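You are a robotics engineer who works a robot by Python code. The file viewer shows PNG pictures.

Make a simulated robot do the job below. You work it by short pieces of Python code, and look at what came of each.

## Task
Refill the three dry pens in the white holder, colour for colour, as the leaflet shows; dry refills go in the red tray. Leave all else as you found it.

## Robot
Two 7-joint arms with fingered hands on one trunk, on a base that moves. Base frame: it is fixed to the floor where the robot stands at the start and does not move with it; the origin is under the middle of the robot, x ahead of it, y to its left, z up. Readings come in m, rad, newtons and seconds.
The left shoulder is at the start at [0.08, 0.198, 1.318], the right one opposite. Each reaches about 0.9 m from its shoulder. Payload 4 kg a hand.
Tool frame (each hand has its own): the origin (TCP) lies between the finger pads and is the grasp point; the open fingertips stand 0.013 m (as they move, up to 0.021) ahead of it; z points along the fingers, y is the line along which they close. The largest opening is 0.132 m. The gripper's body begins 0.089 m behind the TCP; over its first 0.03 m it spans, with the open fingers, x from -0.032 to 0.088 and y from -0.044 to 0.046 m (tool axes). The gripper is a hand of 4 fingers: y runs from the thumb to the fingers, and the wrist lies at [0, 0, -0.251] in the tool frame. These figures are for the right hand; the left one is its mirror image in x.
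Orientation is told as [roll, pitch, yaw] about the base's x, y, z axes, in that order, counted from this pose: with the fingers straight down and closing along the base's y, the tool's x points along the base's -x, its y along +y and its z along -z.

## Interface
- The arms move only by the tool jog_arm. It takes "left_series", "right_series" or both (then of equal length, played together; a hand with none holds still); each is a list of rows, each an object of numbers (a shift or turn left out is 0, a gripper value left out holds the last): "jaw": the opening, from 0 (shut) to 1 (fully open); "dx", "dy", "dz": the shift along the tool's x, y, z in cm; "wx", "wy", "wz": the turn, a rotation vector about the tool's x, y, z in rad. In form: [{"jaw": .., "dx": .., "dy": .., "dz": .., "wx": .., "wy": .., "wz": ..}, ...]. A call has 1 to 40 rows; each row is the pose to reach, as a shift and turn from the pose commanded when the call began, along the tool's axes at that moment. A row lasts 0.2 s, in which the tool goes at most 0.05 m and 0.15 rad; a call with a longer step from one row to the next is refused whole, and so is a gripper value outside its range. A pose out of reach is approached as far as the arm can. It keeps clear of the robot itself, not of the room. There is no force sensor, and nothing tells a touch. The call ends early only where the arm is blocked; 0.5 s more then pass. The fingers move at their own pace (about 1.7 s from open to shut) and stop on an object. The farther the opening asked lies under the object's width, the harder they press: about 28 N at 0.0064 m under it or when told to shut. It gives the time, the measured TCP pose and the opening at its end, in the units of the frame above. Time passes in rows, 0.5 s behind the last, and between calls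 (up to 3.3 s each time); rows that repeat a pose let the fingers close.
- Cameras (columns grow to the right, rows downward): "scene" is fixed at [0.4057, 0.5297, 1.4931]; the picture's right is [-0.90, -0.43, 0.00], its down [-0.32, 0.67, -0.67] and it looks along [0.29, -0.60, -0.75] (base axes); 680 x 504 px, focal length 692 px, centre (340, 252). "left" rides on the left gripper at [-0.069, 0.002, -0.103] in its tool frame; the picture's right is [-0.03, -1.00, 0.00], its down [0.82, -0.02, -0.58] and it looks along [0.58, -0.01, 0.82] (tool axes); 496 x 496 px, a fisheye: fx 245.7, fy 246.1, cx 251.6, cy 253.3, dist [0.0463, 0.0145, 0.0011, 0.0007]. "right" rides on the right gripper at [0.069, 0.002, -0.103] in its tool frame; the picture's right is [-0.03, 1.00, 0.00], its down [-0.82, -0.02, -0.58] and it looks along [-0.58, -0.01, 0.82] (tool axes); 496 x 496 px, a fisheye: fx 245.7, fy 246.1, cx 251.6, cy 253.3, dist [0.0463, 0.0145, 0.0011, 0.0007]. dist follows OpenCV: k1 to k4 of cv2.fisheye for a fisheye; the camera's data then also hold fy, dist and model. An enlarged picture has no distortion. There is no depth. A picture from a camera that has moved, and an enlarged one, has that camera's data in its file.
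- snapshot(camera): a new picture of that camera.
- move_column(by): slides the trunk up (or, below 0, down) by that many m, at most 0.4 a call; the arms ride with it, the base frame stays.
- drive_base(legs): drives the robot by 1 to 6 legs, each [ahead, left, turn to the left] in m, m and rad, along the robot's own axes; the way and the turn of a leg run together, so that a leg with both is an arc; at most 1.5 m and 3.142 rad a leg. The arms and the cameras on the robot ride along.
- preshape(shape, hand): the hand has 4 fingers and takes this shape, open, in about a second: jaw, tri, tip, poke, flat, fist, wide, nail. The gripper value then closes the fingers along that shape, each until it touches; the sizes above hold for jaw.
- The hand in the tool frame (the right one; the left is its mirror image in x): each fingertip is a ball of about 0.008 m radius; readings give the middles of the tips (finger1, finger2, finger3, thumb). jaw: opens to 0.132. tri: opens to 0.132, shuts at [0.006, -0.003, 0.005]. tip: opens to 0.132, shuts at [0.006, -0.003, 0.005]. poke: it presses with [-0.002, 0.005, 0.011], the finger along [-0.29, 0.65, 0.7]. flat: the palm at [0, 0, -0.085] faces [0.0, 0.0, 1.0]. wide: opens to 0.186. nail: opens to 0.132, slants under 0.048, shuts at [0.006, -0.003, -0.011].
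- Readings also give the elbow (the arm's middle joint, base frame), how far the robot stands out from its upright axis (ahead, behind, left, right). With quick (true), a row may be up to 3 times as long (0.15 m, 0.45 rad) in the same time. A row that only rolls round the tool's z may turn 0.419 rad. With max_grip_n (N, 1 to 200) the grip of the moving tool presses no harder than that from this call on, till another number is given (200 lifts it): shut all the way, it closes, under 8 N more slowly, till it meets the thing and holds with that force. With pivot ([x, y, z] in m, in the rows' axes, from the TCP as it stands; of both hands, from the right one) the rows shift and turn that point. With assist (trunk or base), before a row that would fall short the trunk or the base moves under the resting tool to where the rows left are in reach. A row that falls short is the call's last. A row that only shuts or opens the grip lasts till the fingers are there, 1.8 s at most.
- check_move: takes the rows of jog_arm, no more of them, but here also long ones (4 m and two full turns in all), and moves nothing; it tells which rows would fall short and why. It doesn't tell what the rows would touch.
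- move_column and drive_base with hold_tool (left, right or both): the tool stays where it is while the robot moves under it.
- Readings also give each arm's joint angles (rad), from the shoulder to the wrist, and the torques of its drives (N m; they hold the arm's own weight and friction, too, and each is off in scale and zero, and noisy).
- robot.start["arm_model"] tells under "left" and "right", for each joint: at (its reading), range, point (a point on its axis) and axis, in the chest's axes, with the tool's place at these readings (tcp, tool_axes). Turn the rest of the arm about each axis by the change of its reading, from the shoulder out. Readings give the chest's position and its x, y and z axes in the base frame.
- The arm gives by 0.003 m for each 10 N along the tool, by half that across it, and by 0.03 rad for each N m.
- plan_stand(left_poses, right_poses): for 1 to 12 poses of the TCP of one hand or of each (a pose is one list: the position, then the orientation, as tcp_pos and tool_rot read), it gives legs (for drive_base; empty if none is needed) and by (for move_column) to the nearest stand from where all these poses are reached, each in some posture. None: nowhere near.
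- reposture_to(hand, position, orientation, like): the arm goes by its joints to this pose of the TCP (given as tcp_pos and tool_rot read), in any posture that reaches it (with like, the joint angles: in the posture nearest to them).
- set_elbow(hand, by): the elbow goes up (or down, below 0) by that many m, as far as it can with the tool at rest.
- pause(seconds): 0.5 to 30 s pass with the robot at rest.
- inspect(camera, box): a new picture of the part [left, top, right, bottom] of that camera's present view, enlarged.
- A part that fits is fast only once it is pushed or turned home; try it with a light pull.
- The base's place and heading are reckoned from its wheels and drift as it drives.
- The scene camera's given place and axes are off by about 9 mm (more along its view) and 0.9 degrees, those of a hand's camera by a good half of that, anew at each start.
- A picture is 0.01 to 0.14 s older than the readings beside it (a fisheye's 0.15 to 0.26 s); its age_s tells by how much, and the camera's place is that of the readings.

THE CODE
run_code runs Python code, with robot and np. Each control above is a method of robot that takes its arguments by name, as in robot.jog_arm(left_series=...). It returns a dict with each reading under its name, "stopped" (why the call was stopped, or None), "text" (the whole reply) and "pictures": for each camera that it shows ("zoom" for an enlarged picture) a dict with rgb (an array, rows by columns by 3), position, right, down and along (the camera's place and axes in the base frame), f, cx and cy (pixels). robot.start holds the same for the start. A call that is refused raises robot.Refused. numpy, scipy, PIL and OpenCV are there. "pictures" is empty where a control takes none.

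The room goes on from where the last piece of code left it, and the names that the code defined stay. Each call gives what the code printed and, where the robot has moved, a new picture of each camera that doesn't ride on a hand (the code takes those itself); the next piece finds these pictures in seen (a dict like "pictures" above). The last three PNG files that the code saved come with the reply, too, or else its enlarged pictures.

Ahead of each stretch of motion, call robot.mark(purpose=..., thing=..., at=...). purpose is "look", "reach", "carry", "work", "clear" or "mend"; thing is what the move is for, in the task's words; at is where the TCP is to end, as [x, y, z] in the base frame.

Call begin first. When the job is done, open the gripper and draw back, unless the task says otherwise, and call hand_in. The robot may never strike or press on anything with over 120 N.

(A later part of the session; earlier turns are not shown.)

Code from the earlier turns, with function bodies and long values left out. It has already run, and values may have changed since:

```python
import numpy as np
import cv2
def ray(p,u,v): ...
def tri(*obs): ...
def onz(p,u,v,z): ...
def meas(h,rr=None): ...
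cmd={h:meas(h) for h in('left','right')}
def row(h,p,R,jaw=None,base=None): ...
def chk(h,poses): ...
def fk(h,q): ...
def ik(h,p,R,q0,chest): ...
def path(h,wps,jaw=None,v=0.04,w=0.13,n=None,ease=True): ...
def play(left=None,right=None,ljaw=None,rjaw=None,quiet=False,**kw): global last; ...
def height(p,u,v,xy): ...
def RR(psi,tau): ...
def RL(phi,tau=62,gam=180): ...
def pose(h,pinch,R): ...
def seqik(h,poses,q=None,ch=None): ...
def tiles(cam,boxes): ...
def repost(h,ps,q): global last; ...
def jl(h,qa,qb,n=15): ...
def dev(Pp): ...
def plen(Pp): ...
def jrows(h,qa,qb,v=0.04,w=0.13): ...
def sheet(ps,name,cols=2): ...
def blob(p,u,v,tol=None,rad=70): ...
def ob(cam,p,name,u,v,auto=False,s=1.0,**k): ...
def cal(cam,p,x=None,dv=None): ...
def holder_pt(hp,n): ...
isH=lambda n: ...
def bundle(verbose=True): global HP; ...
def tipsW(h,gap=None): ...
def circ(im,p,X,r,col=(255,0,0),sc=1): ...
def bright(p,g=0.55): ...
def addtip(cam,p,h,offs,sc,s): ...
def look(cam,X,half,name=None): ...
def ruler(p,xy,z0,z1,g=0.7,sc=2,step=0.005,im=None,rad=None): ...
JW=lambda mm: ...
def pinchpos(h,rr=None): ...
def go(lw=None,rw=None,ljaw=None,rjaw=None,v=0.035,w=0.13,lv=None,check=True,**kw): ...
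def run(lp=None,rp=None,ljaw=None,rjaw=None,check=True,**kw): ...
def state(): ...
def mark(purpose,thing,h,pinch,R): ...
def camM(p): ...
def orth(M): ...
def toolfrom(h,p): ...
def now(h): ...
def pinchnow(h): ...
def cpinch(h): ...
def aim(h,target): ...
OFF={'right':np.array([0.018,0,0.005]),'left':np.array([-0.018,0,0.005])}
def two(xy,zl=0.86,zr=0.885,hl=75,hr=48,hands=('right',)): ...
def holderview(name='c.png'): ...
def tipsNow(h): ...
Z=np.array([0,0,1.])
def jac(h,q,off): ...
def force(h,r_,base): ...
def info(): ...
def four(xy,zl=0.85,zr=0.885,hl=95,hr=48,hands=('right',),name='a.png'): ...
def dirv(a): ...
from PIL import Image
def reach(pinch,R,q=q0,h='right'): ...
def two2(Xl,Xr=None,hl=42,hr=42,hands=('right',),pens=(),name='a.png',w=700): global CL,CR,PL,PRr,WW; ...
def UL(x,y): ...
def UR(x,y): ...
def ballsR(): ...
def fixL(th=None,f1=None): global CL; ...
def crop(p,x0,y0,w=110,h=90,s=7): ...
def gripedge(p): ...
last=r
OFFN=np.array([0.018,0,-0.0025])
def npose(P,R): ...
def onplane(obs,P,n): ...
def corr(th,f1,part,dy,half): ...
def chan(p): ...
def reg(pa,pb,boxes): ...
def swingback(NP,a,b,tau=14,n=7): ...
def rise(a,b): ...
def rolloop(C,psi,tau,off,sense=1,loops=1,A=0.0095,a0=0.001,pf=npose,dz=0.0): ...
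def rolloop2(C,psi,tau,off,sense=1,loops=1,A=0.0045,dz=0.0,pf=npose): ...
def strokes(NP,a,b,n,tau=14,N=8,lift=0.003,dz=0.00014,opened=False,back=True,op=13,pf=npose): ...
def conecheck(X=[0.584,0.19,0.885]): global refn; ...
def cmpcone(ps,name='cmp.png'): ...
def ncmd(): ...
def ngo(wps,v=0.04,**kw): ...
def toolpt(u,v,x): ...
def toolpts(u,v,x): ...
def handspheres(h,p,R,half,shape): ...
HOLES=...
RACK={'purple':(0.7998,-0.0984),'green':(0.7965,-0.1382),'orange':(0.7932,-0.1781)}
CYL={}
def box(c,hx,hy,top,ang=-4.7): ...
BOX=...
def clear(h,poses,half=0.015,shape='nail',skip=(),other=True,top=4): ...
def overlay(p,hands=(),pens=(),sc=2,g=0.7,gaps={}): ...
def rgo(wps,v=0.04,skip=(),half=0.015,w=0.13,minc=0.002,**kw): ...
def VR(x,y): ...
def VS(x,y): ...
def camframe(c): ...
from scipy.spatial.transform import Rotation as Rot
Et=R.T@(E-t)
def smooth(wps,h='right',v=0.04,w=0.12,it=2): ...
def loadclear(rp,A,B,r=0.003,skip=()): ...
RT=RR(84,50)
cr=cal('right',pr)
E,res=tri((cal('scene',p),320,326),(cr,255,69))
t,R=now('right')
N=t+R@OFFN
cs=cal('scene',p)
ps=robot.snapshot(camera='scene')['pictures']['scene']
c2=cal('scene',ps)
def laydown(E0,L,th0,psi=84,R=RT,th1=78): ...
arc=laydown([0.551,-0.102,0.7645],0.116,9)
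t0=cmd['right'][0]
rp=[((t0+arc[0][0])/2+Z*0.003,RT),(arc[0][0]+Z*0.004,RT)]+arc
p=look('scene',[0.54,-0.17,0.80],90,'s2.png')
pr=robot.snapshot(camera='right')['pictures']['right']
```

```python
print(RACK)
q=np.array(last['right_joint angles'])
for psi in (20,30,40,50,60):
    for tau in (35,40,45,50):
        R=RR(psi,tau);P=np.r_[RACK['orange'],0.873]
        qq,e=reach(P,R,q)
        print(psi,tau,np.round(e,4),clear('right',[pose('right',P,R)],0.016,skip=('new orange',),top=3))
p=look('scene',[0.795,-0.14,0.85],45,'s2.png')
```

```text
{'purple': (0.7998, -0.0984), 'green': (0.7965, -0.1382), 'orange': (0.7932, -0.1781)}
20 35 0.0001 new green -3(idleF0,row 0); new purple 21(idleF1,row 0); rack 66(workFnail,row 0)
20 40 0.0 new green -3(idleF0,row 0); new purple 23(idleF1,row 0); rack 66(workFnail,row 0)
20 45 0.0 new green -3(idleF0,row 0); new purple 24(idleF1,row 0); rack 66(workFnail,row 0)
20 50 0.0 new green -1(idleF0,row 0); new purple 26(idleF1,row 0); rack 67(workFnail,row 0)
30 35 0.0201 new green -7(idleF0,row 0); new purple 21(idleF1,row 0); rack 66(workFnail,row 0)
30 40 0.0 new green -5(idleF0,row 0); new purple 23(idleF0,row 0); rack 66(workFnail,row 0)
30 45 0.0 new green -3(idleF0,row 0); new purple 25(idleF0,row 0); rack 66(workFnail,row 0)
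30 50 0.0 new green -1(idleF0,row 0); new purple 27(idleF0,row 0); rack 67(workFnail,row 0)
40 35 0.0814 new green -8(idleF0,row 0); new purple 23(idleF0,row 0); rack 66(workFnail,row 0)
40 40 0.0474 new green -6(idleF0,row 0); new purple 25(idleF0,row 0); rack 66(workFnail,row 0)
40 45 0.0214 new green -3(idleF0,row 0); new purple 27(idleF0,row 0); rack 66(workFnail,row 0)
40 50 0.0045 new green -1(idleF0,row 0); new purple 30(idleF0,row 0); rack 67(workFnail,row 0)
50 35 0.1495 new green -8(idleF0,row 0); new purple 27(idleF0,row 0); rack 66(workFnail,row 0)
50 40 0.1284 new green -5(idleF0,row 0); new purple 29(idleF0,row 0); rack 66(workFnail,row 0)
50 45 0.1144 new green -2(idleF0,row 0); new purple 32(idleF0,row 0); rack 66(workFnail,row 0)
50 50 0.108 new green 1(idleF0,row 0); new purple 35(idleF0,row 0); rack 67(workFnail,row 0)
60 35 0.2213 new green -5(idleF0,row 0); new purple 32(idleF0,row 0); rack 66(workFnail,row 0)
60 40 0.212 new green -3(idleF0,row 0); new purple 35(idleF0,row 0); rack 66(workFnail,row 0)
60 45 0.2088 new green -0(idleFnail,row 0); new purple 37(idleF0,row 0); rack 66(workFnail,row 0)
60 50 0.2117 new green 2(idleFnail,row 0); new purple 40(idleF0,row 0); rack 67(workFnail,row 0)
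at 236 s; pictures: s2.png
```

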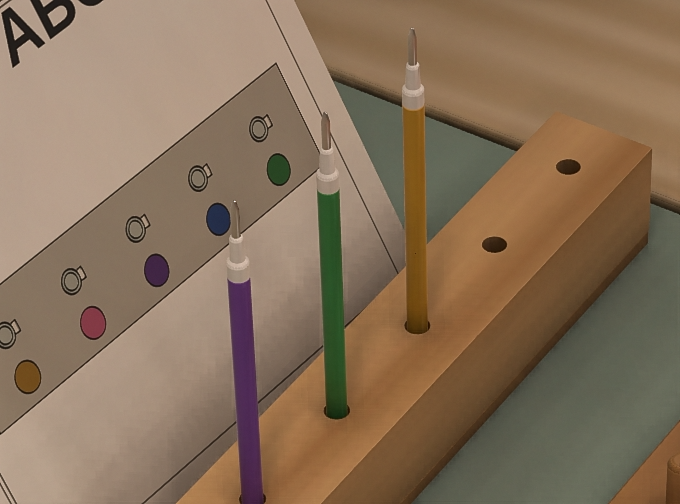

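```python
for tau in (10,20,30,40,50,55,60,65):
    s=''
    for psi in (-70,-50,-30,-10,0,10,15,20,30,40):
        R=RR(psi,tau);P=np.r_[RACK['orange'],0.873]
        qq,e=reach(P,R,q)
        c=clear('right',[pose('right',P,R)],0.014,skip=('new orange',),top=1)
        s+='%4d:%3s%s '%(psi,c.split('(')[0].split()[-1],'x' if e>0.002 else ' ')
    print(tau,s)
print('at pen')
for tau in (30,40,50,55,60,65):
    s=''
    for psi in (20,30,40,50,60,70,80,90):
        R=RR(psi,tau);P=np.r_[0.586,0.1935,0.889]
        qq,e=reach(P,R,q)
        c=clear('right',[pose('right',P,R)],0.014,skip=('orange',),top=1)
        s+='%4d:%3s%s%s '%(psi,c.split('(')[0].split()[-1],c[0],'x' if e>0.002 else ' ')
    print(tau,s)
```

```text
10  -70: 24x  -50: 15x  -30:  2x  -10:-12x    0: -8x   10: -1x   15:  1x   20:  3x   30: -1x   40: -6x 
20  -70: 24x  -50: 13x  -30: -1x  -10:-13x    0: -6x   10: -1x   15:  2x   20: -0x   30: -4x   40: -8x 
30  -70: 23x  -50: 10x  -30: -3x  -10:-11x    0: -5x   10:  0x   15:  0x   20: -2x   30: -7x   40:-10x 
40  -70: 19x  -50:  8x  -30: -5   -10: -9     0: -5    10:  1    15: -1    20: -3    30: -5    40: -6x 
50  -70: 15x  -50:  7x  -30: -6   -10: -8     0: -4    10:  1    15: -0    20: -1    30: -1    40: -0x 
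55  -70: 10x  -50:  5x  -30: -6   -10: -8     0: -4    10:  1    15:  1    20:  1    30:  1    40:  2  
60  -70:  4x  -50:  2x  -30: -7   -10: -8     0: -4    10:  2    15:  2    20:  2    30:  3    40:  5  
65  -70: -2x  -50: -1x  -30: -7   -10: -8     0: -4    10:  2    15:  3    20:  3    30:  5    40:  8x 
at pen
30   20:  1p    30:  8p    40: 16p    50: 18o    60: 20o    70: 24o    80: 25o    90: 23o  
40   20: -3p    30:  4p    40: 12p    50: 18o    60: 20o    70: 20p    80: 15p    90: 17p  
50   20: -9o    30: -0p    40:  7p    50: 13p    60: 18o    70:  8p    80: -0p    90:  4p  
55   20:-12o    30: -2p    40:  4p    50: 10p    60: 15p    70:  7p    80: -6p    90:  0p  
60   20:-13o    30: -3p    40:  1p    50:  7p    60: 12p    70:  7p    80: -6p    90:  0p  
65   20:-15ox   30: -5p    40: -1p    50:  4p    60:  8p    70:  7p    80: -6p    90:  0p
at 236 s; pictures: none, as the robot has not moved
```

```python
ps=robot.snapshot(camera='scene')['pictures']['scene'];c2=cal('scene',ps)
print('leaflet foot',onz(c2,125,331,0.76),onz(c2,280,210,0.76))
BOX['tray']=(np.array([0.543,-0.172]),0.047,0.092,0.788,-0.07)
RK=RR(35,58);G=np.r_[RACK['orange'],0.8735]
pre=G-dirv(35)*0.022+Z*0.006
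rp=smooth([([0.55,-0.225,0.87],RR(80,51)),([0.70,-0.23,0.90],RR(45,57)),(pre,RK)])
print(len(rp),clear('right',rp[2:],0.014,skip=('orange',)))
mark('reach','new orange refill in the rack','right',G,RK)
run(None,rp,rjaw=[0,0]+[JW(12)]*(len(rp)-2))
pr=look('right',G,70);a=overlay(pr,('right',),[(RACK['orange'],0.80,0.895)])
p=look('scene',G,45);b=overlay(p,('right',),[(RACK['orange'],0.80,0.895)])
Image.fromarray(np.hstack([a[:,146:846],b[:992,330:1030]])).save('a.png')
```

```text
leaflet foot [0.8881 0.1815 0.76  ] [ 0.8209 -0.1015  0.76  ]
10 new orange 9(idleFnail,row 7); new green 23(idleF0,row 7); new purple 53(idleF0,row 7); tray 73(workFnail,row 0)
left t 238.5 pinch [0.5565 0.1947 0.8141] err [-4.  -0.6  0.7] [ 0.002 -0.006  0.003] gap 0.0 tips y [0.0058, 0.0067, -0.0074, -0.0033]
right t 238.5 pinch [ 0.7752 -0.192   0.8815] err [-0.  -1.2  2.1] [ 0.005 -0.     0.006] gap 0.0111 tips y [0.0134, 0.0136, -0.0136, -0.014]
at 239 s; pictures: scene, a.png
```

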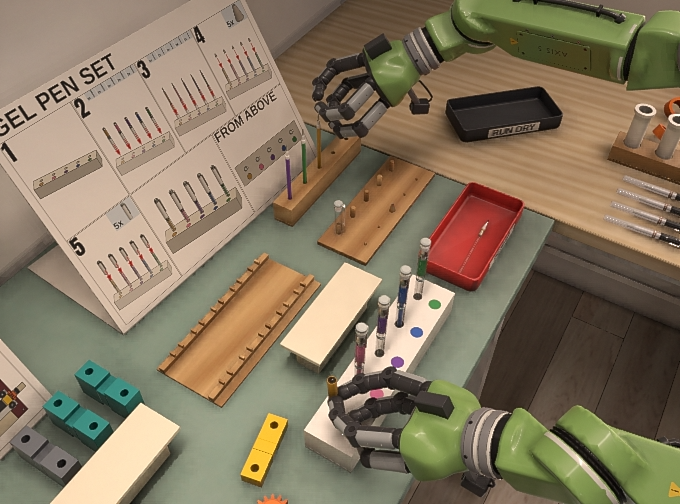

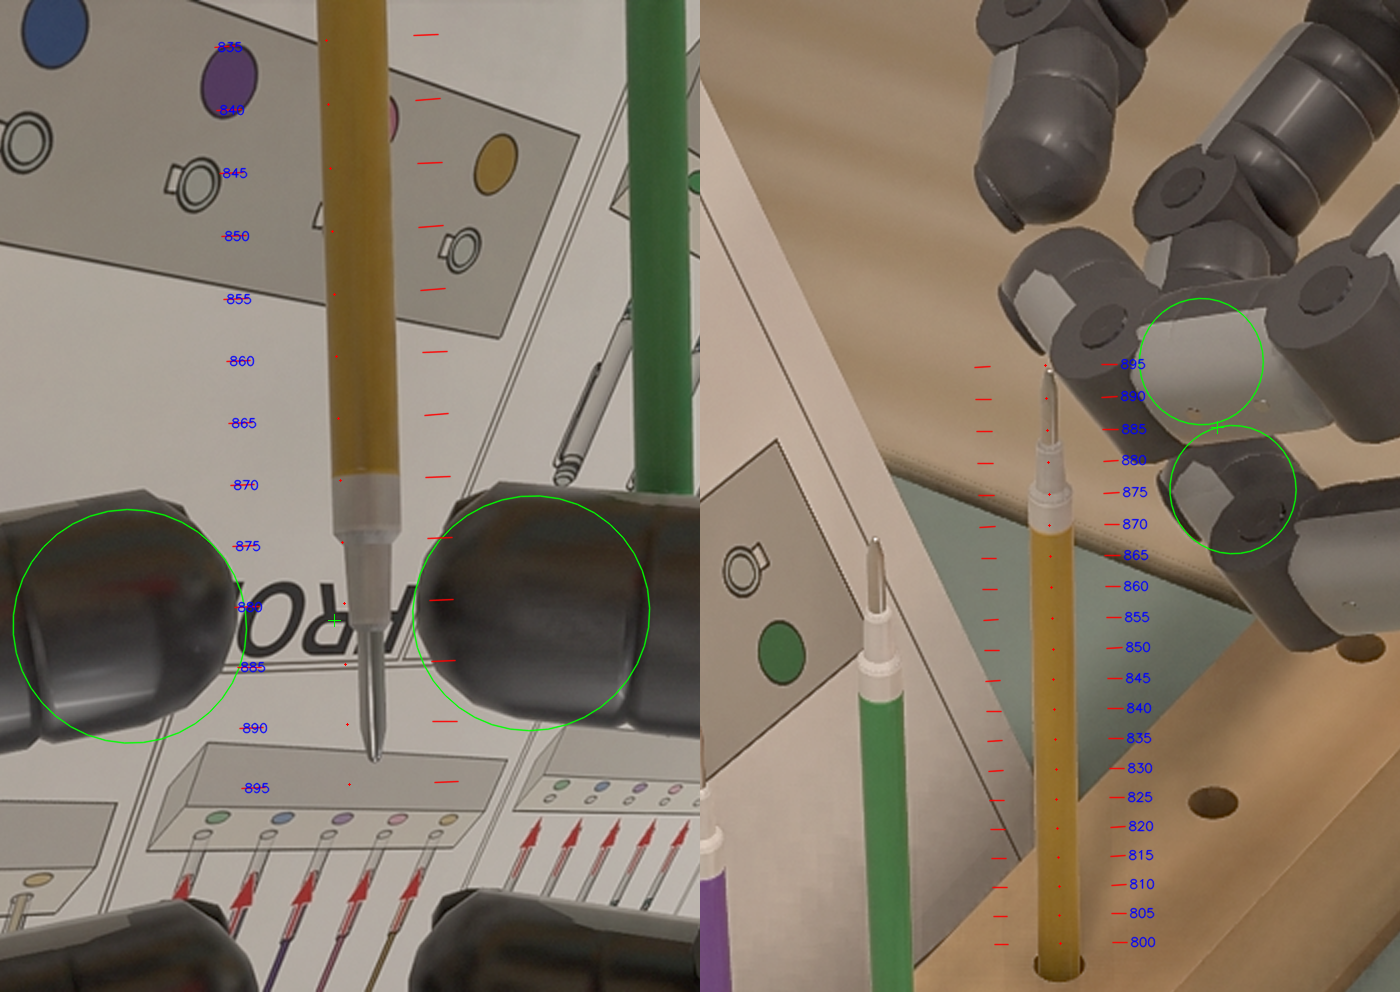

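```python
cr=cal('right',pr);cs=cal('scene',p)
X,res=tri((cr,(367+146)/2,503/2),(cs,(1050-700+330)/2,511/2));print(X,res)
t,R=now('right');print('in tool rel pinch',R.T@(X-t)-OFF['right'],pinchnow('right'),cpinch('right'))
# real finger middle as the right camera sees it
m=onplane((cr,(326+146)/2,608/2),t+R@OFF['right'],cr['along']);print('seen pinch',R.T@(m-t)-OFF['right'])
print('dist from width', cr['f']*0.0058/(67/2), (X-cr['position'])@cr['along'])
```

```text
[ 0.7922 -0.1767  0.8726] [0.0008, 0.0008]
in tool rel pinch [-0.0036  0.0031  0.0237] [ 0.776  -0.1921  0.882 ] [ 0.7752 -0.1907  0.8795]
seen pinch [ 0.0007 -0.0005  0.0005]
dist from width 0.1385594029850746 0.13113289560765937
at 239 s; pictures: none, as the robot has not moved
```

```python
o,d=ray(cr,(367+146)/2,503/2);Xr=o+d*((X-o)@d)
dv=Xr-m;print(dv)
G=cpinch('right')+dv
side=RK[:,1]*(dv@RK[:,1])
rgo([(cpinch('right')+side+(dv-side)*0.3,RK),(G,RK)],v=0.012,skip=('new orange',),half=0.0137,minc=0.0,rjaw=JW(12))
pr=look('right',Xr,70);a=overlay(pr,('right',))
p=look('scene',Xr,35);b=overlay(p,('right',))
Image.fromarray(np.hstack([a[:,146:846],b[:992,330:1030]])).save('a.png')
```

```text
[ 0.0155  0.0161 -0.0091]
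new green 0(idleF0,row 2); new purple 31(idleF0,row 2); rack 65(workFnail,row 2); parked cap 67(workF1,row 2)
left t 239.5 pinch [0.5565 0.1947 0.8141] err [-4.  -0.6  0.7] [ 0.002 -0.006  0.003] gap 0.0 tips y [0.0058, 0.0067, -0.0074, -0.0033]
right t 239.5 pinch [ 0.7924 -0.176   0.8706] err [ 1.7 -1.4  0.3] [ 0.004 -0.003  0.004] gap 0.0111 tips y [0.0134, 0.0136, -0.0136, -0.014]
at 240 s; pictures: scene, a.png
```

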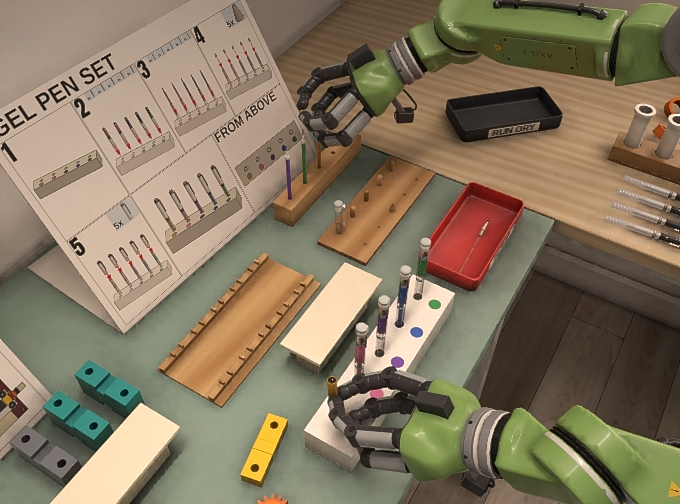

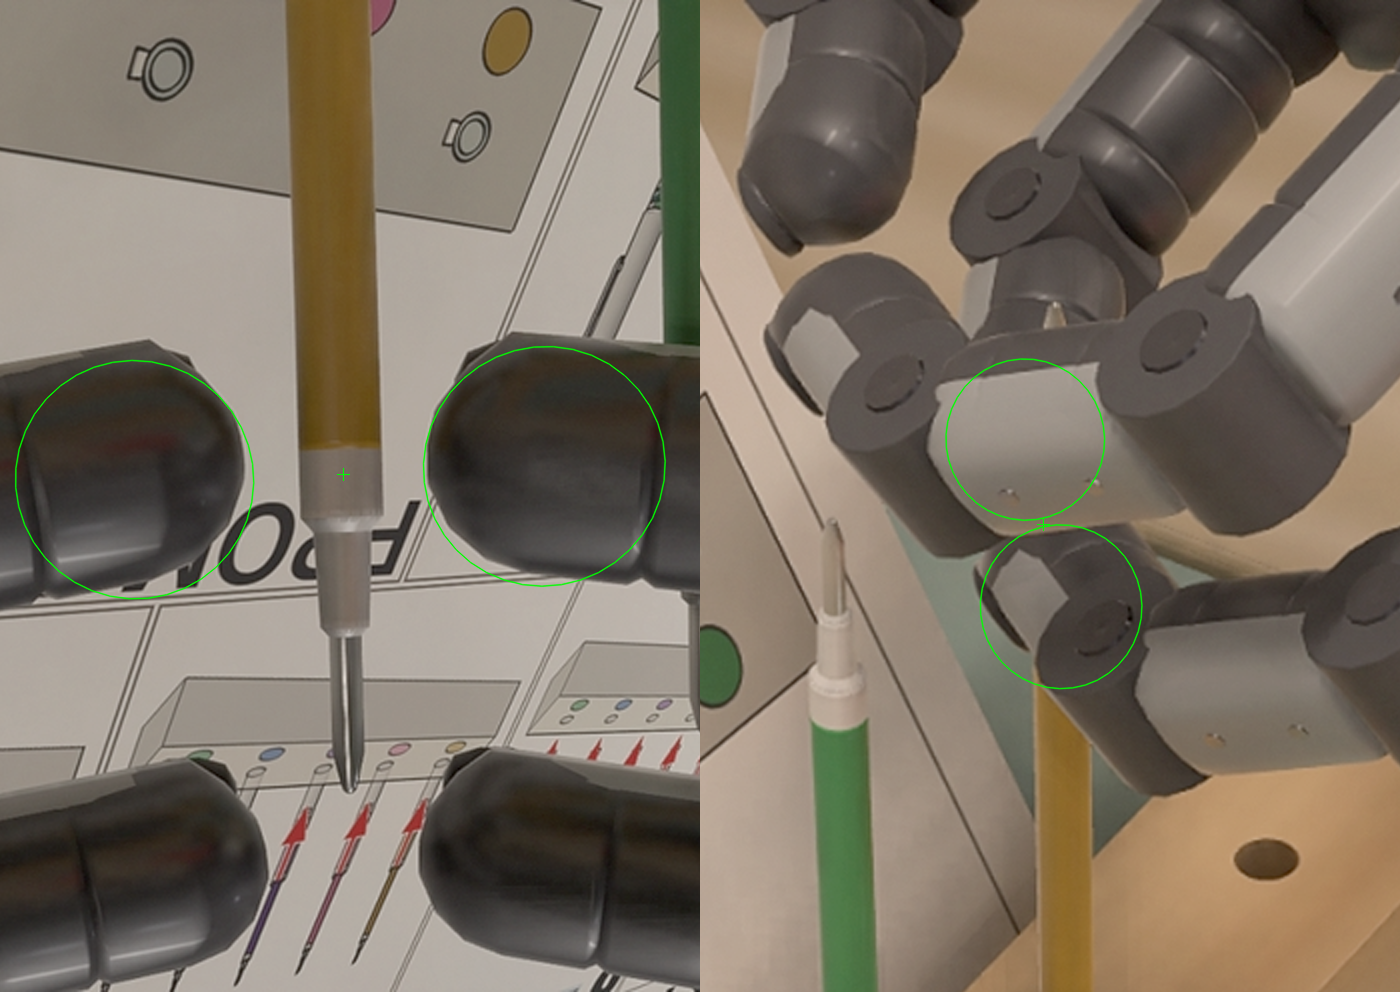

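```python
G=G-dirv(35)*0.0015
run(None,[pose('right',G,RK)]*3,rjaw=[JW(12),JW(3.8),JW(3.8)],max_grip_n=4)
pr=look('right',Xr,70);a=overlay(pr,('right',))
p=look('scene',Xr-Z*0.02,45);b=overlay(p,('right',))
Image.fromarray(np.hstack([a[:,146:846],b[:992,330:1030]])).save('a.png')
```

```text
left t 241.0 pinch [0.5565 0.1946 0.8141] err [-4.  -0.6  0.7] [ 0.001 -0.006  0.002] gap 0.0 tips y [0.0058, 0.0067, -0.0074, -0.0033]
right t 241.0 pinch [ 0.7914 -0.1763  0.8695] err [ 1.9 -0.7 -0.8] [ 0.002 -0.003  0.004] gap 0.0043 tips y [0.0084, 0.0071, -0.0074, -0.0096]
at 241 s; pictures: scene, a.png
```

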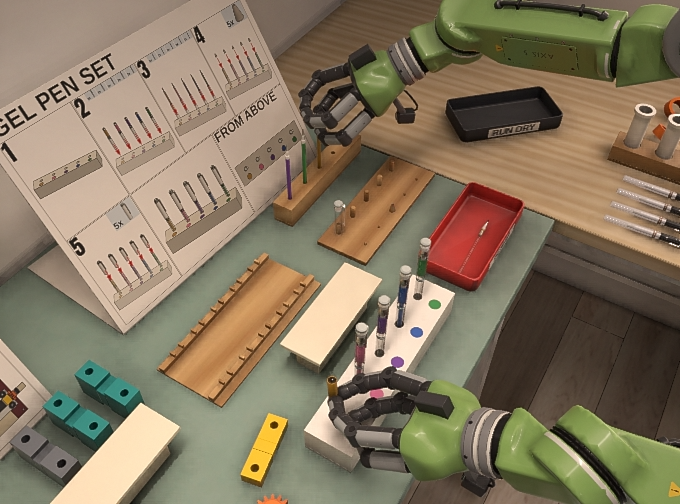

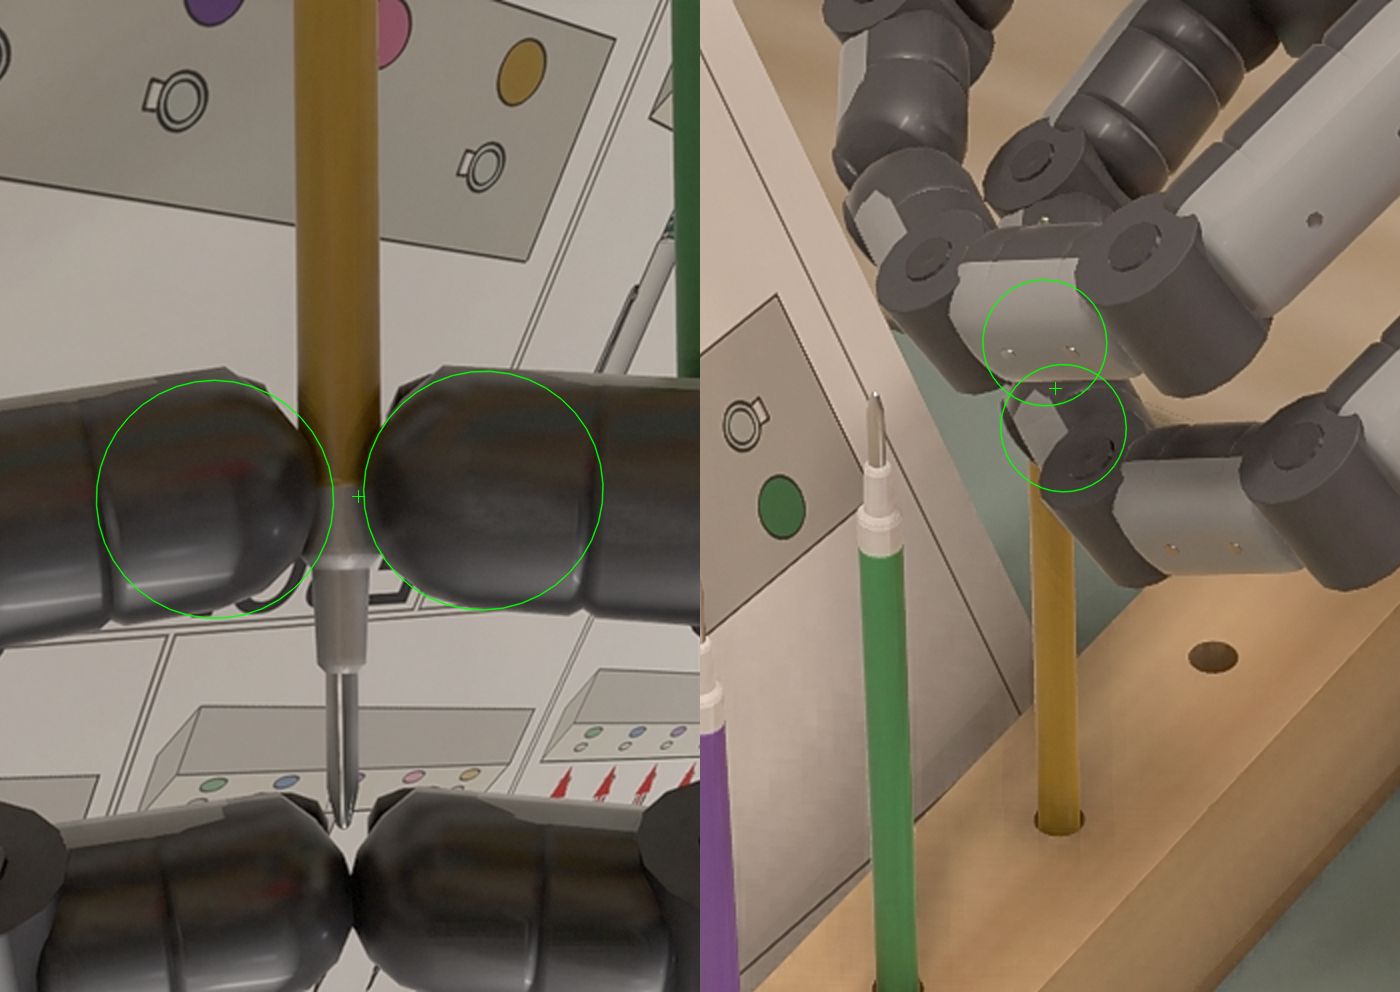

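```python
RI=RR(58,58)
mark('carry','new orange refill into the orange barrel','right',[0.586,0.1935,0.889],RI)
run(None,[pose('right',G+Z*z,RK) for z in (0.004,0.012,0.024,0.038,0.05)],rjaw=JW(3.8))
X1=pinchnow('right')
pr=look('right',X1-Z*0.04,130);a=overlay(pr,('right',))
p=look('scene',X1-Z*0.05,55);b=overlay(p,('right',))
Image.fromarray(np.hstack([a[:,146:846],b[:992,330:1030]])).save('a.png')
```

```text
left t 242.5 pinch [0.5565 0.1946 0.8141] err [-4.  -0.6  0.7] [ 0.001 -0.006  0.002] gap 0.0 tips y [0.0058, 0.0067, -0.0074, -0.0033]
right t 242.5 pinch [ 0.7899 -0.1764  0.922 ] err [ 0.4 -0.8  1.7] [ 0.002 -0.003  0.004] gap 0.0024 tips y [0.0091, 0.0083, -0.0083, -0.01]
at 242 s; pictures: scene, a.png
```

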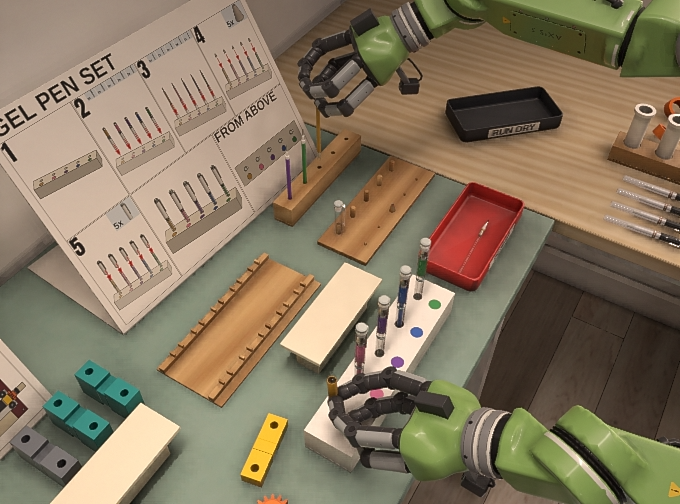

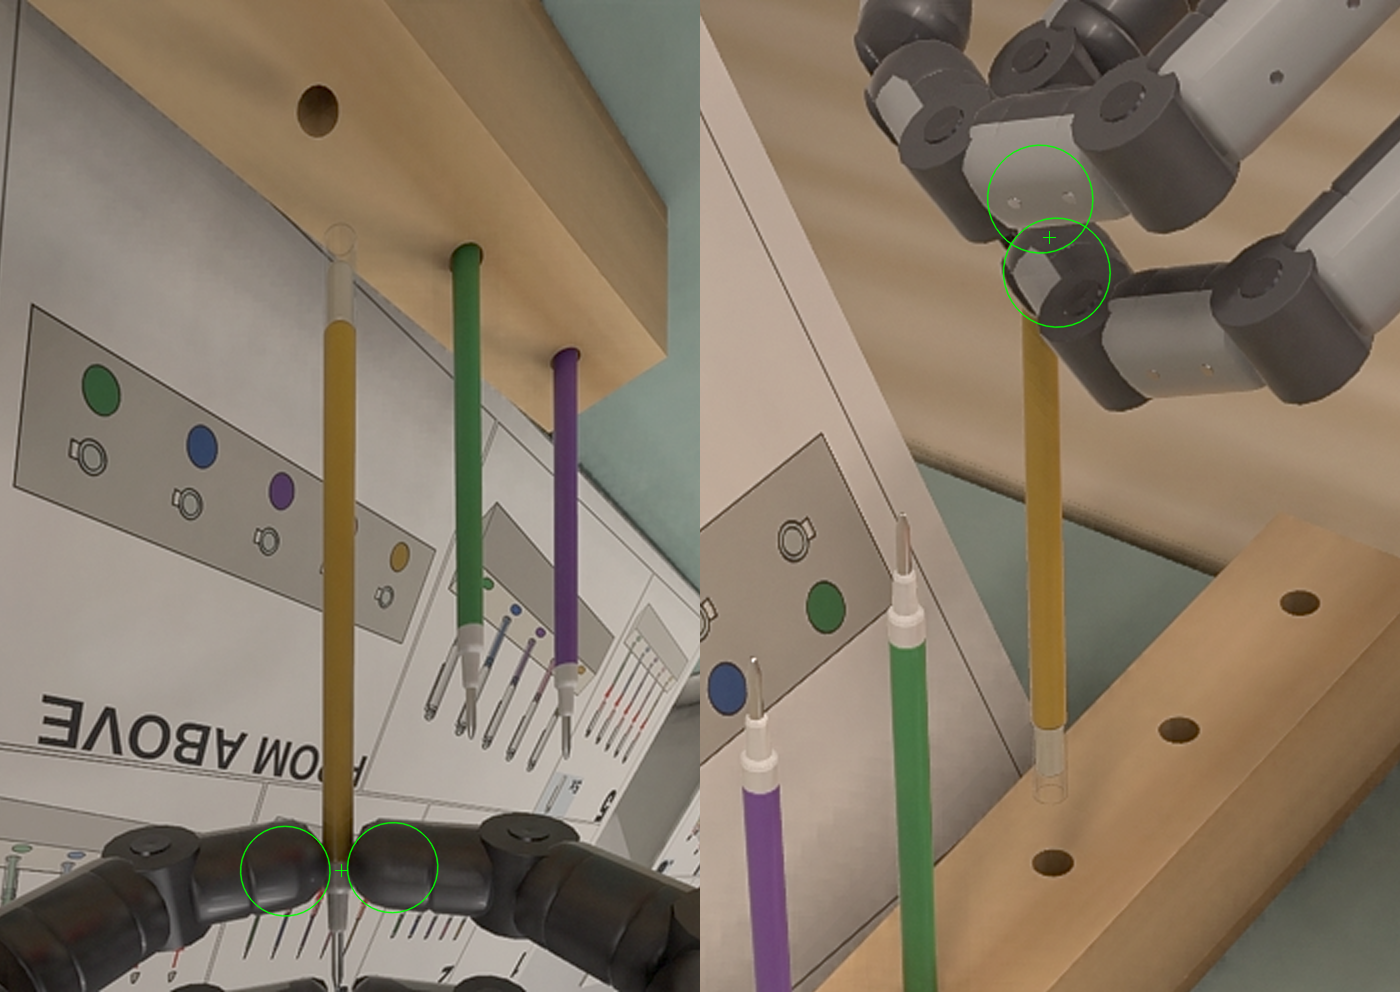

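```python
cr=cal('right',pr);cs=cal('scene',p)
E,res=tri((cr,(340+146)/2,240/2),(cs,(1050-700+330)/2,795/2));print(E,res,E-X1)
t,R=now('right');Et=R.T@(E-t)
M=np.array([0.586,0.1935,0.8815])
tgt=M+Z*0.010-RI@(Et-OFF['right']);print(tgt)
rp=smooth([([0.74,-0.17,0.98],RR(40,58)),([0.66,0.14,1.02],RR(55,58)),(tgt+Z*0.012+[0.012,-0.005,0],RI),(tgt,RI)],v=0.035)
print(len(rp),clear('right',rp,0.009,skip=('orange','new orange')),loadclear(rp,OFF['right'],Et,skip=('orange','orange clip','new orange')))
run(None,rp,rjaw=JW(3.8))
two2(M+Z*0.005,hl=42,hr=30,hands=(),name='a.png')
```

```text
[ 0.7907 -0.1731  0.8151] [0.0002, 0.0002] [ 0.0002  0.0035 -0.1065]
[0.5874 0.1904 0.998 ]
15 new green 42(workFnail,row 0); new purple 67(workF0,row 0); other hand 74(workF1,row 14); purple 95(cam,row 14) [('rack', 27, 0), ('new green', 31, 0), ('pink', 40, 13), ('parked cap', 45, 3)]
left t 246.6 pinch [0.5564 0.1949 0.8141] err [-4.  -0.3  0.7] [-0.002 -0.004 -0.004] gap 0.0 tips y [0.0058, 0.0067, -0.0074, -0.0033]
right t 246.6 pinch [0.5885 0.1907 0.9975] err [ 1.1  0.3 -0.4] [0.005 0.003 0.001] gap 0.0032 tips y [0.0098, 0.0083, -0.0085, -0.0101]
at 247 s; pictures: scene, a.png
```

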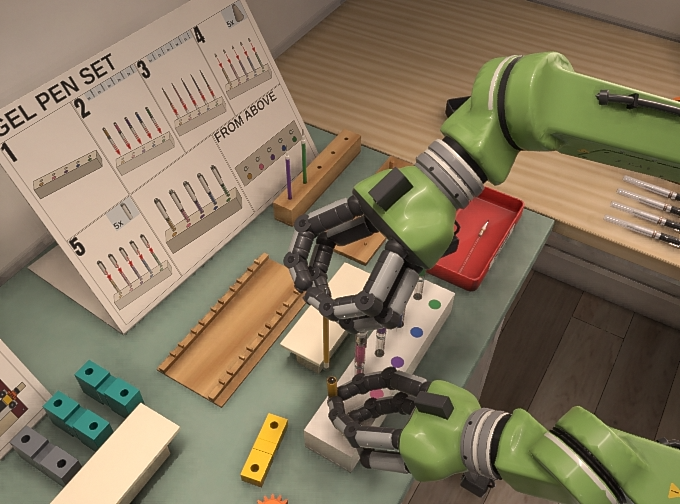

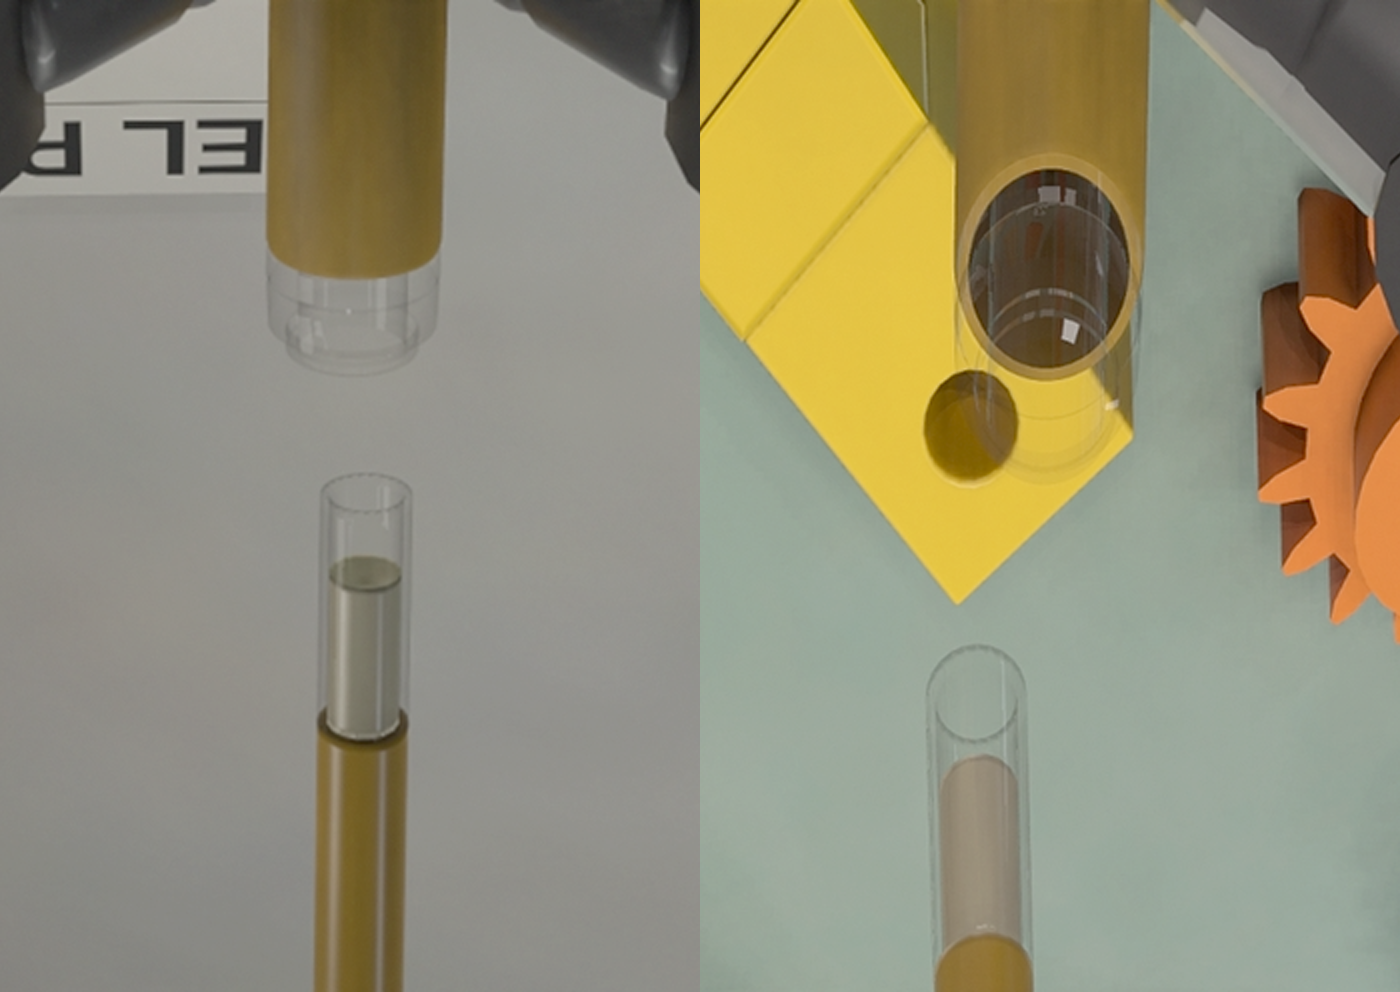

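```python
E,r1=tri(UL(367,494),UR(976,699));M,r2=tri(UL(351,345),UR(1048,395));O,r3=tri(UL(354,248),UR(1049,267));K,r4=tri(UL(362,725),UR(984,985))
print(E,r1,M,r2,O,r3,K,r4)
print('E-M',(E-M)*1000,'refill axis',(K-E)/np.linalg.norm(K-E),'pinch-E',pinchnow('right')-E)
print('barrel',(O-np.r_[HOLES['orange'],0.78]))
```

```text
[0.5909 0.194  0.8909] [0.0, 0.0] [0.5853 0.1934 0.8789] [0.0001, 0.0001] [0.585  0.1935 0.8727] [0.0, 0.0] [0.5909 0.194  0.9063] [0.0, 0.0]
E-M [ 5.5627  0.6242 12.0015] refill axis [ 0.0049 -0.0053  1.    ] pinch-E [-0.0024 -0.0047  0.108 ]
barrel [0.0047 0.0005 0.0927]
at 247 s; pictures: none, as the robot has not moved
```

```python
ax=np.array([0.051,0.004,1]);ax/=np.linalg.norm(ax)
def align(a,b):
    a=a/np.linalg.norm(a);b=b/np.linalg.norm(b);c=np.cross(a,b);s=np.linalg.norm(c)
    return Rot.from_rotvec(c/s*np.arcsin(s)).as_matrix() if s>1e-9 else np.eye(3)
v=np.array([-0.001,-0.002,0.107])  # end -> pinch
Q=align(v,ax);RI2=Q@RI
dE=M+ax*0.0035-E
P1=cpinch('right')+dE+(Q@v-v)
print(dE,P1-cpinch('right'))
go(None,[(P1,RI2)],rjaw=JW(3.8),v=0.005)
two2(M+Z*0.005,hl=42,hr=30,hands=(),name='a.png')
```

```text
[-0.0054 -0.0006 -0.0085] [ 0.0011  0.0018 -0.0086]
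left t 247.5 pinch [0.5564 0.195  0.8141] err [-4.  -0.2  0.7] [-0.002 -0.004 -0.004] gap 0.0 tips y [0.0058, 0.0067, -0.0074, -0.0033]
right t 247.5 pinch [0.5904 0.1913 0.9885] err [ 1.9 -0.9 -0.9] [-0.004  0.004  0.001] gap 0.0032 tips y [0.0098, 0.0083, -0.0085, -0.0101]
at 247 s; pictures: scene, a.png
```

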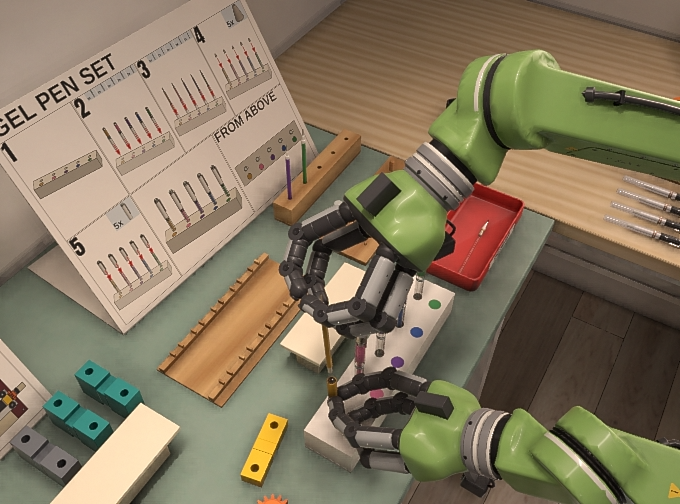

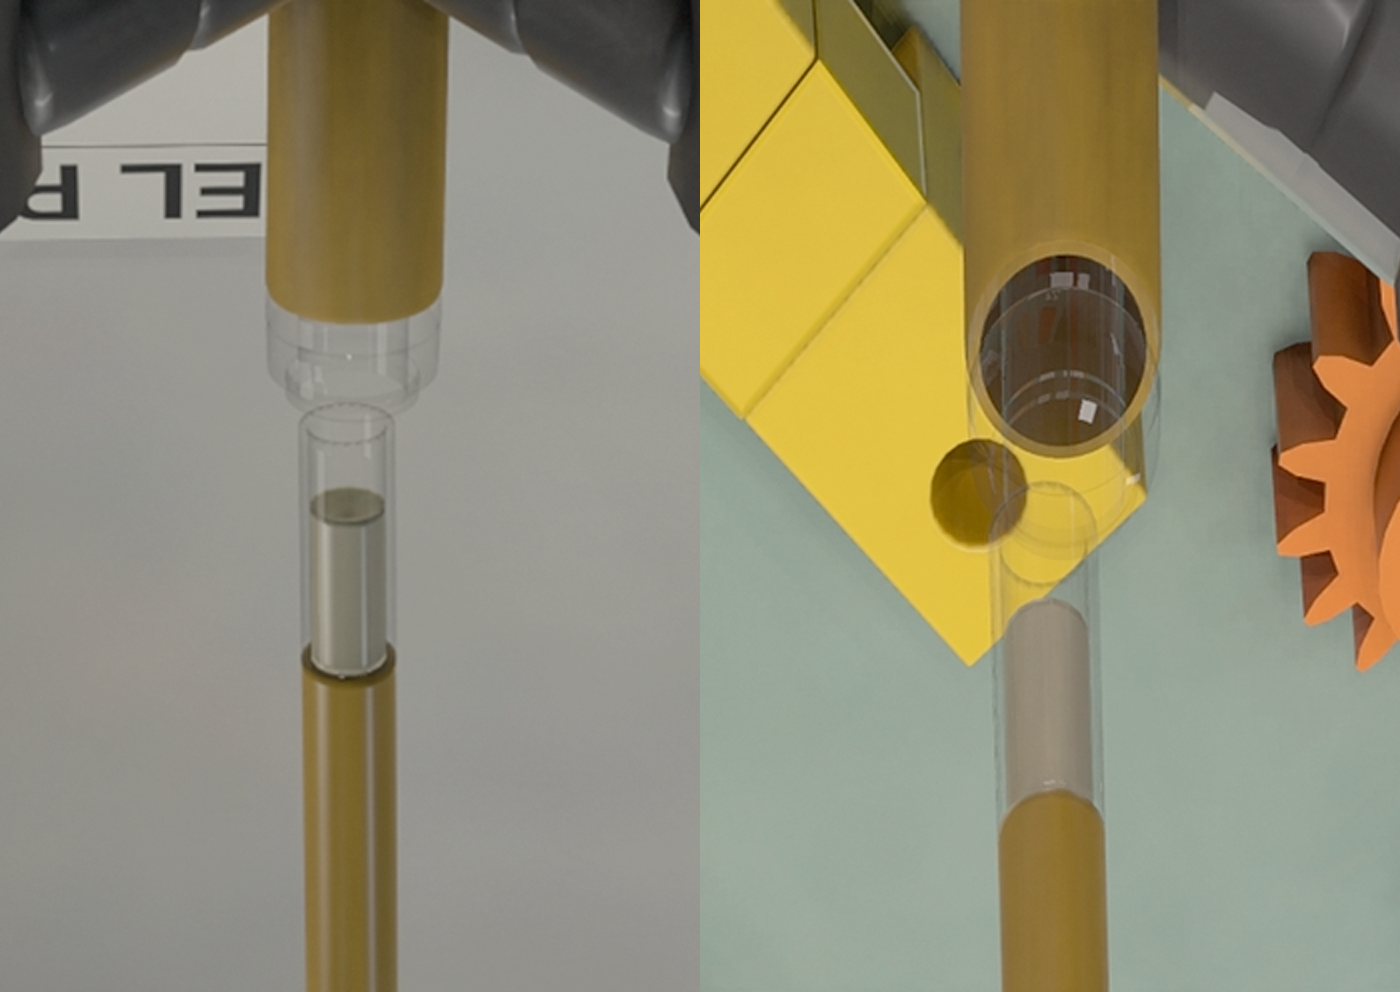

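```python
E,r1=tri(UL(346,424),UR(1044,533));M2,r2=tri(UL(351,389),UR(1062,478))
d=E-M2;lat=d-ax*(d@ax);print(d*1000,lat*1000,r1,r2)
P2=cpinch('right')-lat
run(None,[pose('right',P2-ax*z,RI2) for z in (0.0,0.0015,0.003,0.005,0.008,0.012)],rjaw=JW(3.8))
two2(M+Z*0.005,hl=42,hr=30,hands=(),name='a.png');info()
```

```text
[ 1.0319 -0.4027  2.5865] [ 0.8978 -0.4132 -0.0441] [0.0006, 0.0006] [0.0007, 0.0007]
left t 249.0 pinch [0.5564 0.195  0.8141] err [-4.  -0.2  0.7] [-0.002 -0.004 -0.002] gap 0.0 tips y [0.0058, 0.0067, -0.0074, -0.0033]
right t 249.0 pinch [0.5868 0.192  0.9771] err [-0.2 -0.5 -0.4] [-0.004  0.004  0.001] gap 0.0032 tips y [0.0098, 0.0083, -0.0085, -0.0101]
tips [ 5.8  6.3  6.7  5.8 -7.4  6.5 -3.3  4.3] [  9.8 -11.6   8.3 -12.   -8.5  -9.9 -10.1 -11.3]
F L [ 2.5 -0.2 -0.4] R [-0.7  1.4 -0.3]
[0.5564 0.1955 0.8137] [0.5883 0.1914 0.9783]
at 249 s; pictures: scene, a.png
```

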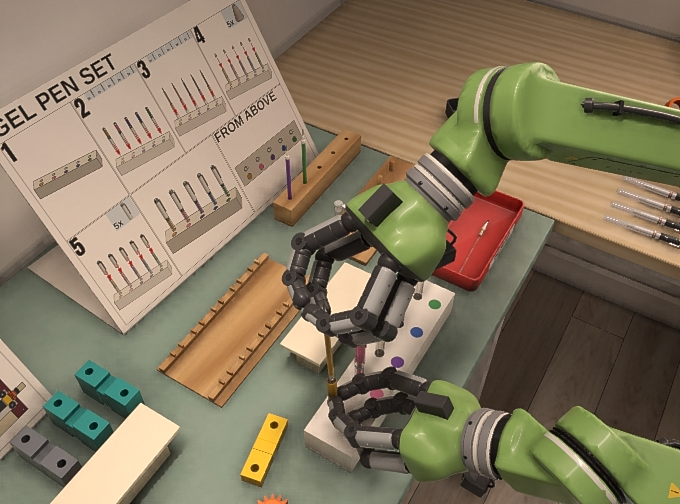

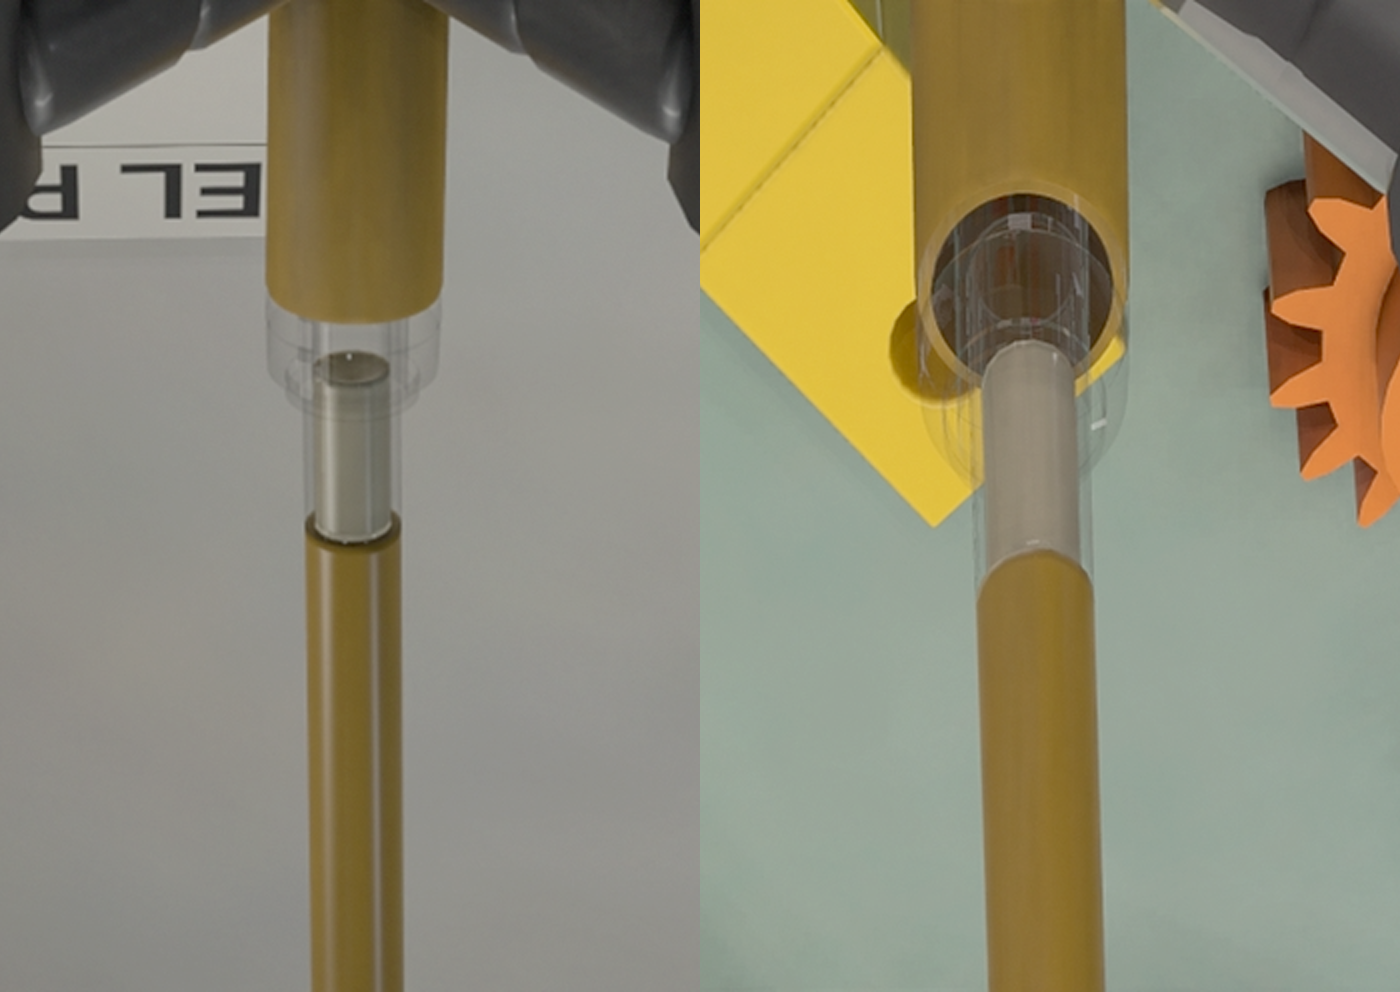

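```python
Pa=cpinch('right');Pb=np.array([0.5845,0.1925,0.894])
rp=[pose('right',Pa+(Pb-Pa)*u,RI2) for u in (0.1,0.28,0.48,0.68,0.85,0.95,1)]
print(clear('right',rp,0.009,skip=('orange','new orange')))
run(None,rp,rjaw=JW(3.8))
two2(M+Z*0.008,hl=48,hr=60,hands=('right',),name='a.png');info()
```

```text
pink 15(workT2,row 6); pink clip 18(workT2,row 6); other hand 21(workF1,row 6); purple 26(palm,row 6)
left t 250.7 pinch [0.5564 0.1951 0.8141] err [-4.  -0.1  0.7] [-0.002 -0.004 -0.002] gap 0.0 tips y [0.0058, 0.0062, -0.0074, -0.0033]
right t 250.7 pinch [0.5862 0.1932 0.8929] err [ 1.7  0.8 -1.2] [-0.004  0.004  0.001] gap 0.0034 tips y [0.0098, 0.0083, -0.0085, -0.0101]
tips [ 5.8  6.3  6.2  6.1 -7.4  6.5 -3.3  4.3] [  9.8 -11.6   8.3 -12.   -8.5  -9.9 -10.1 -11.3]
F L [ 2.1 -0.7 -0.4] R [-0.5  0.6 -0.1]
[0.5575 0.1947 0.8151] [0.5855 0.1924 0.893 ]
at 251 s; pictures: scene, a.png
```

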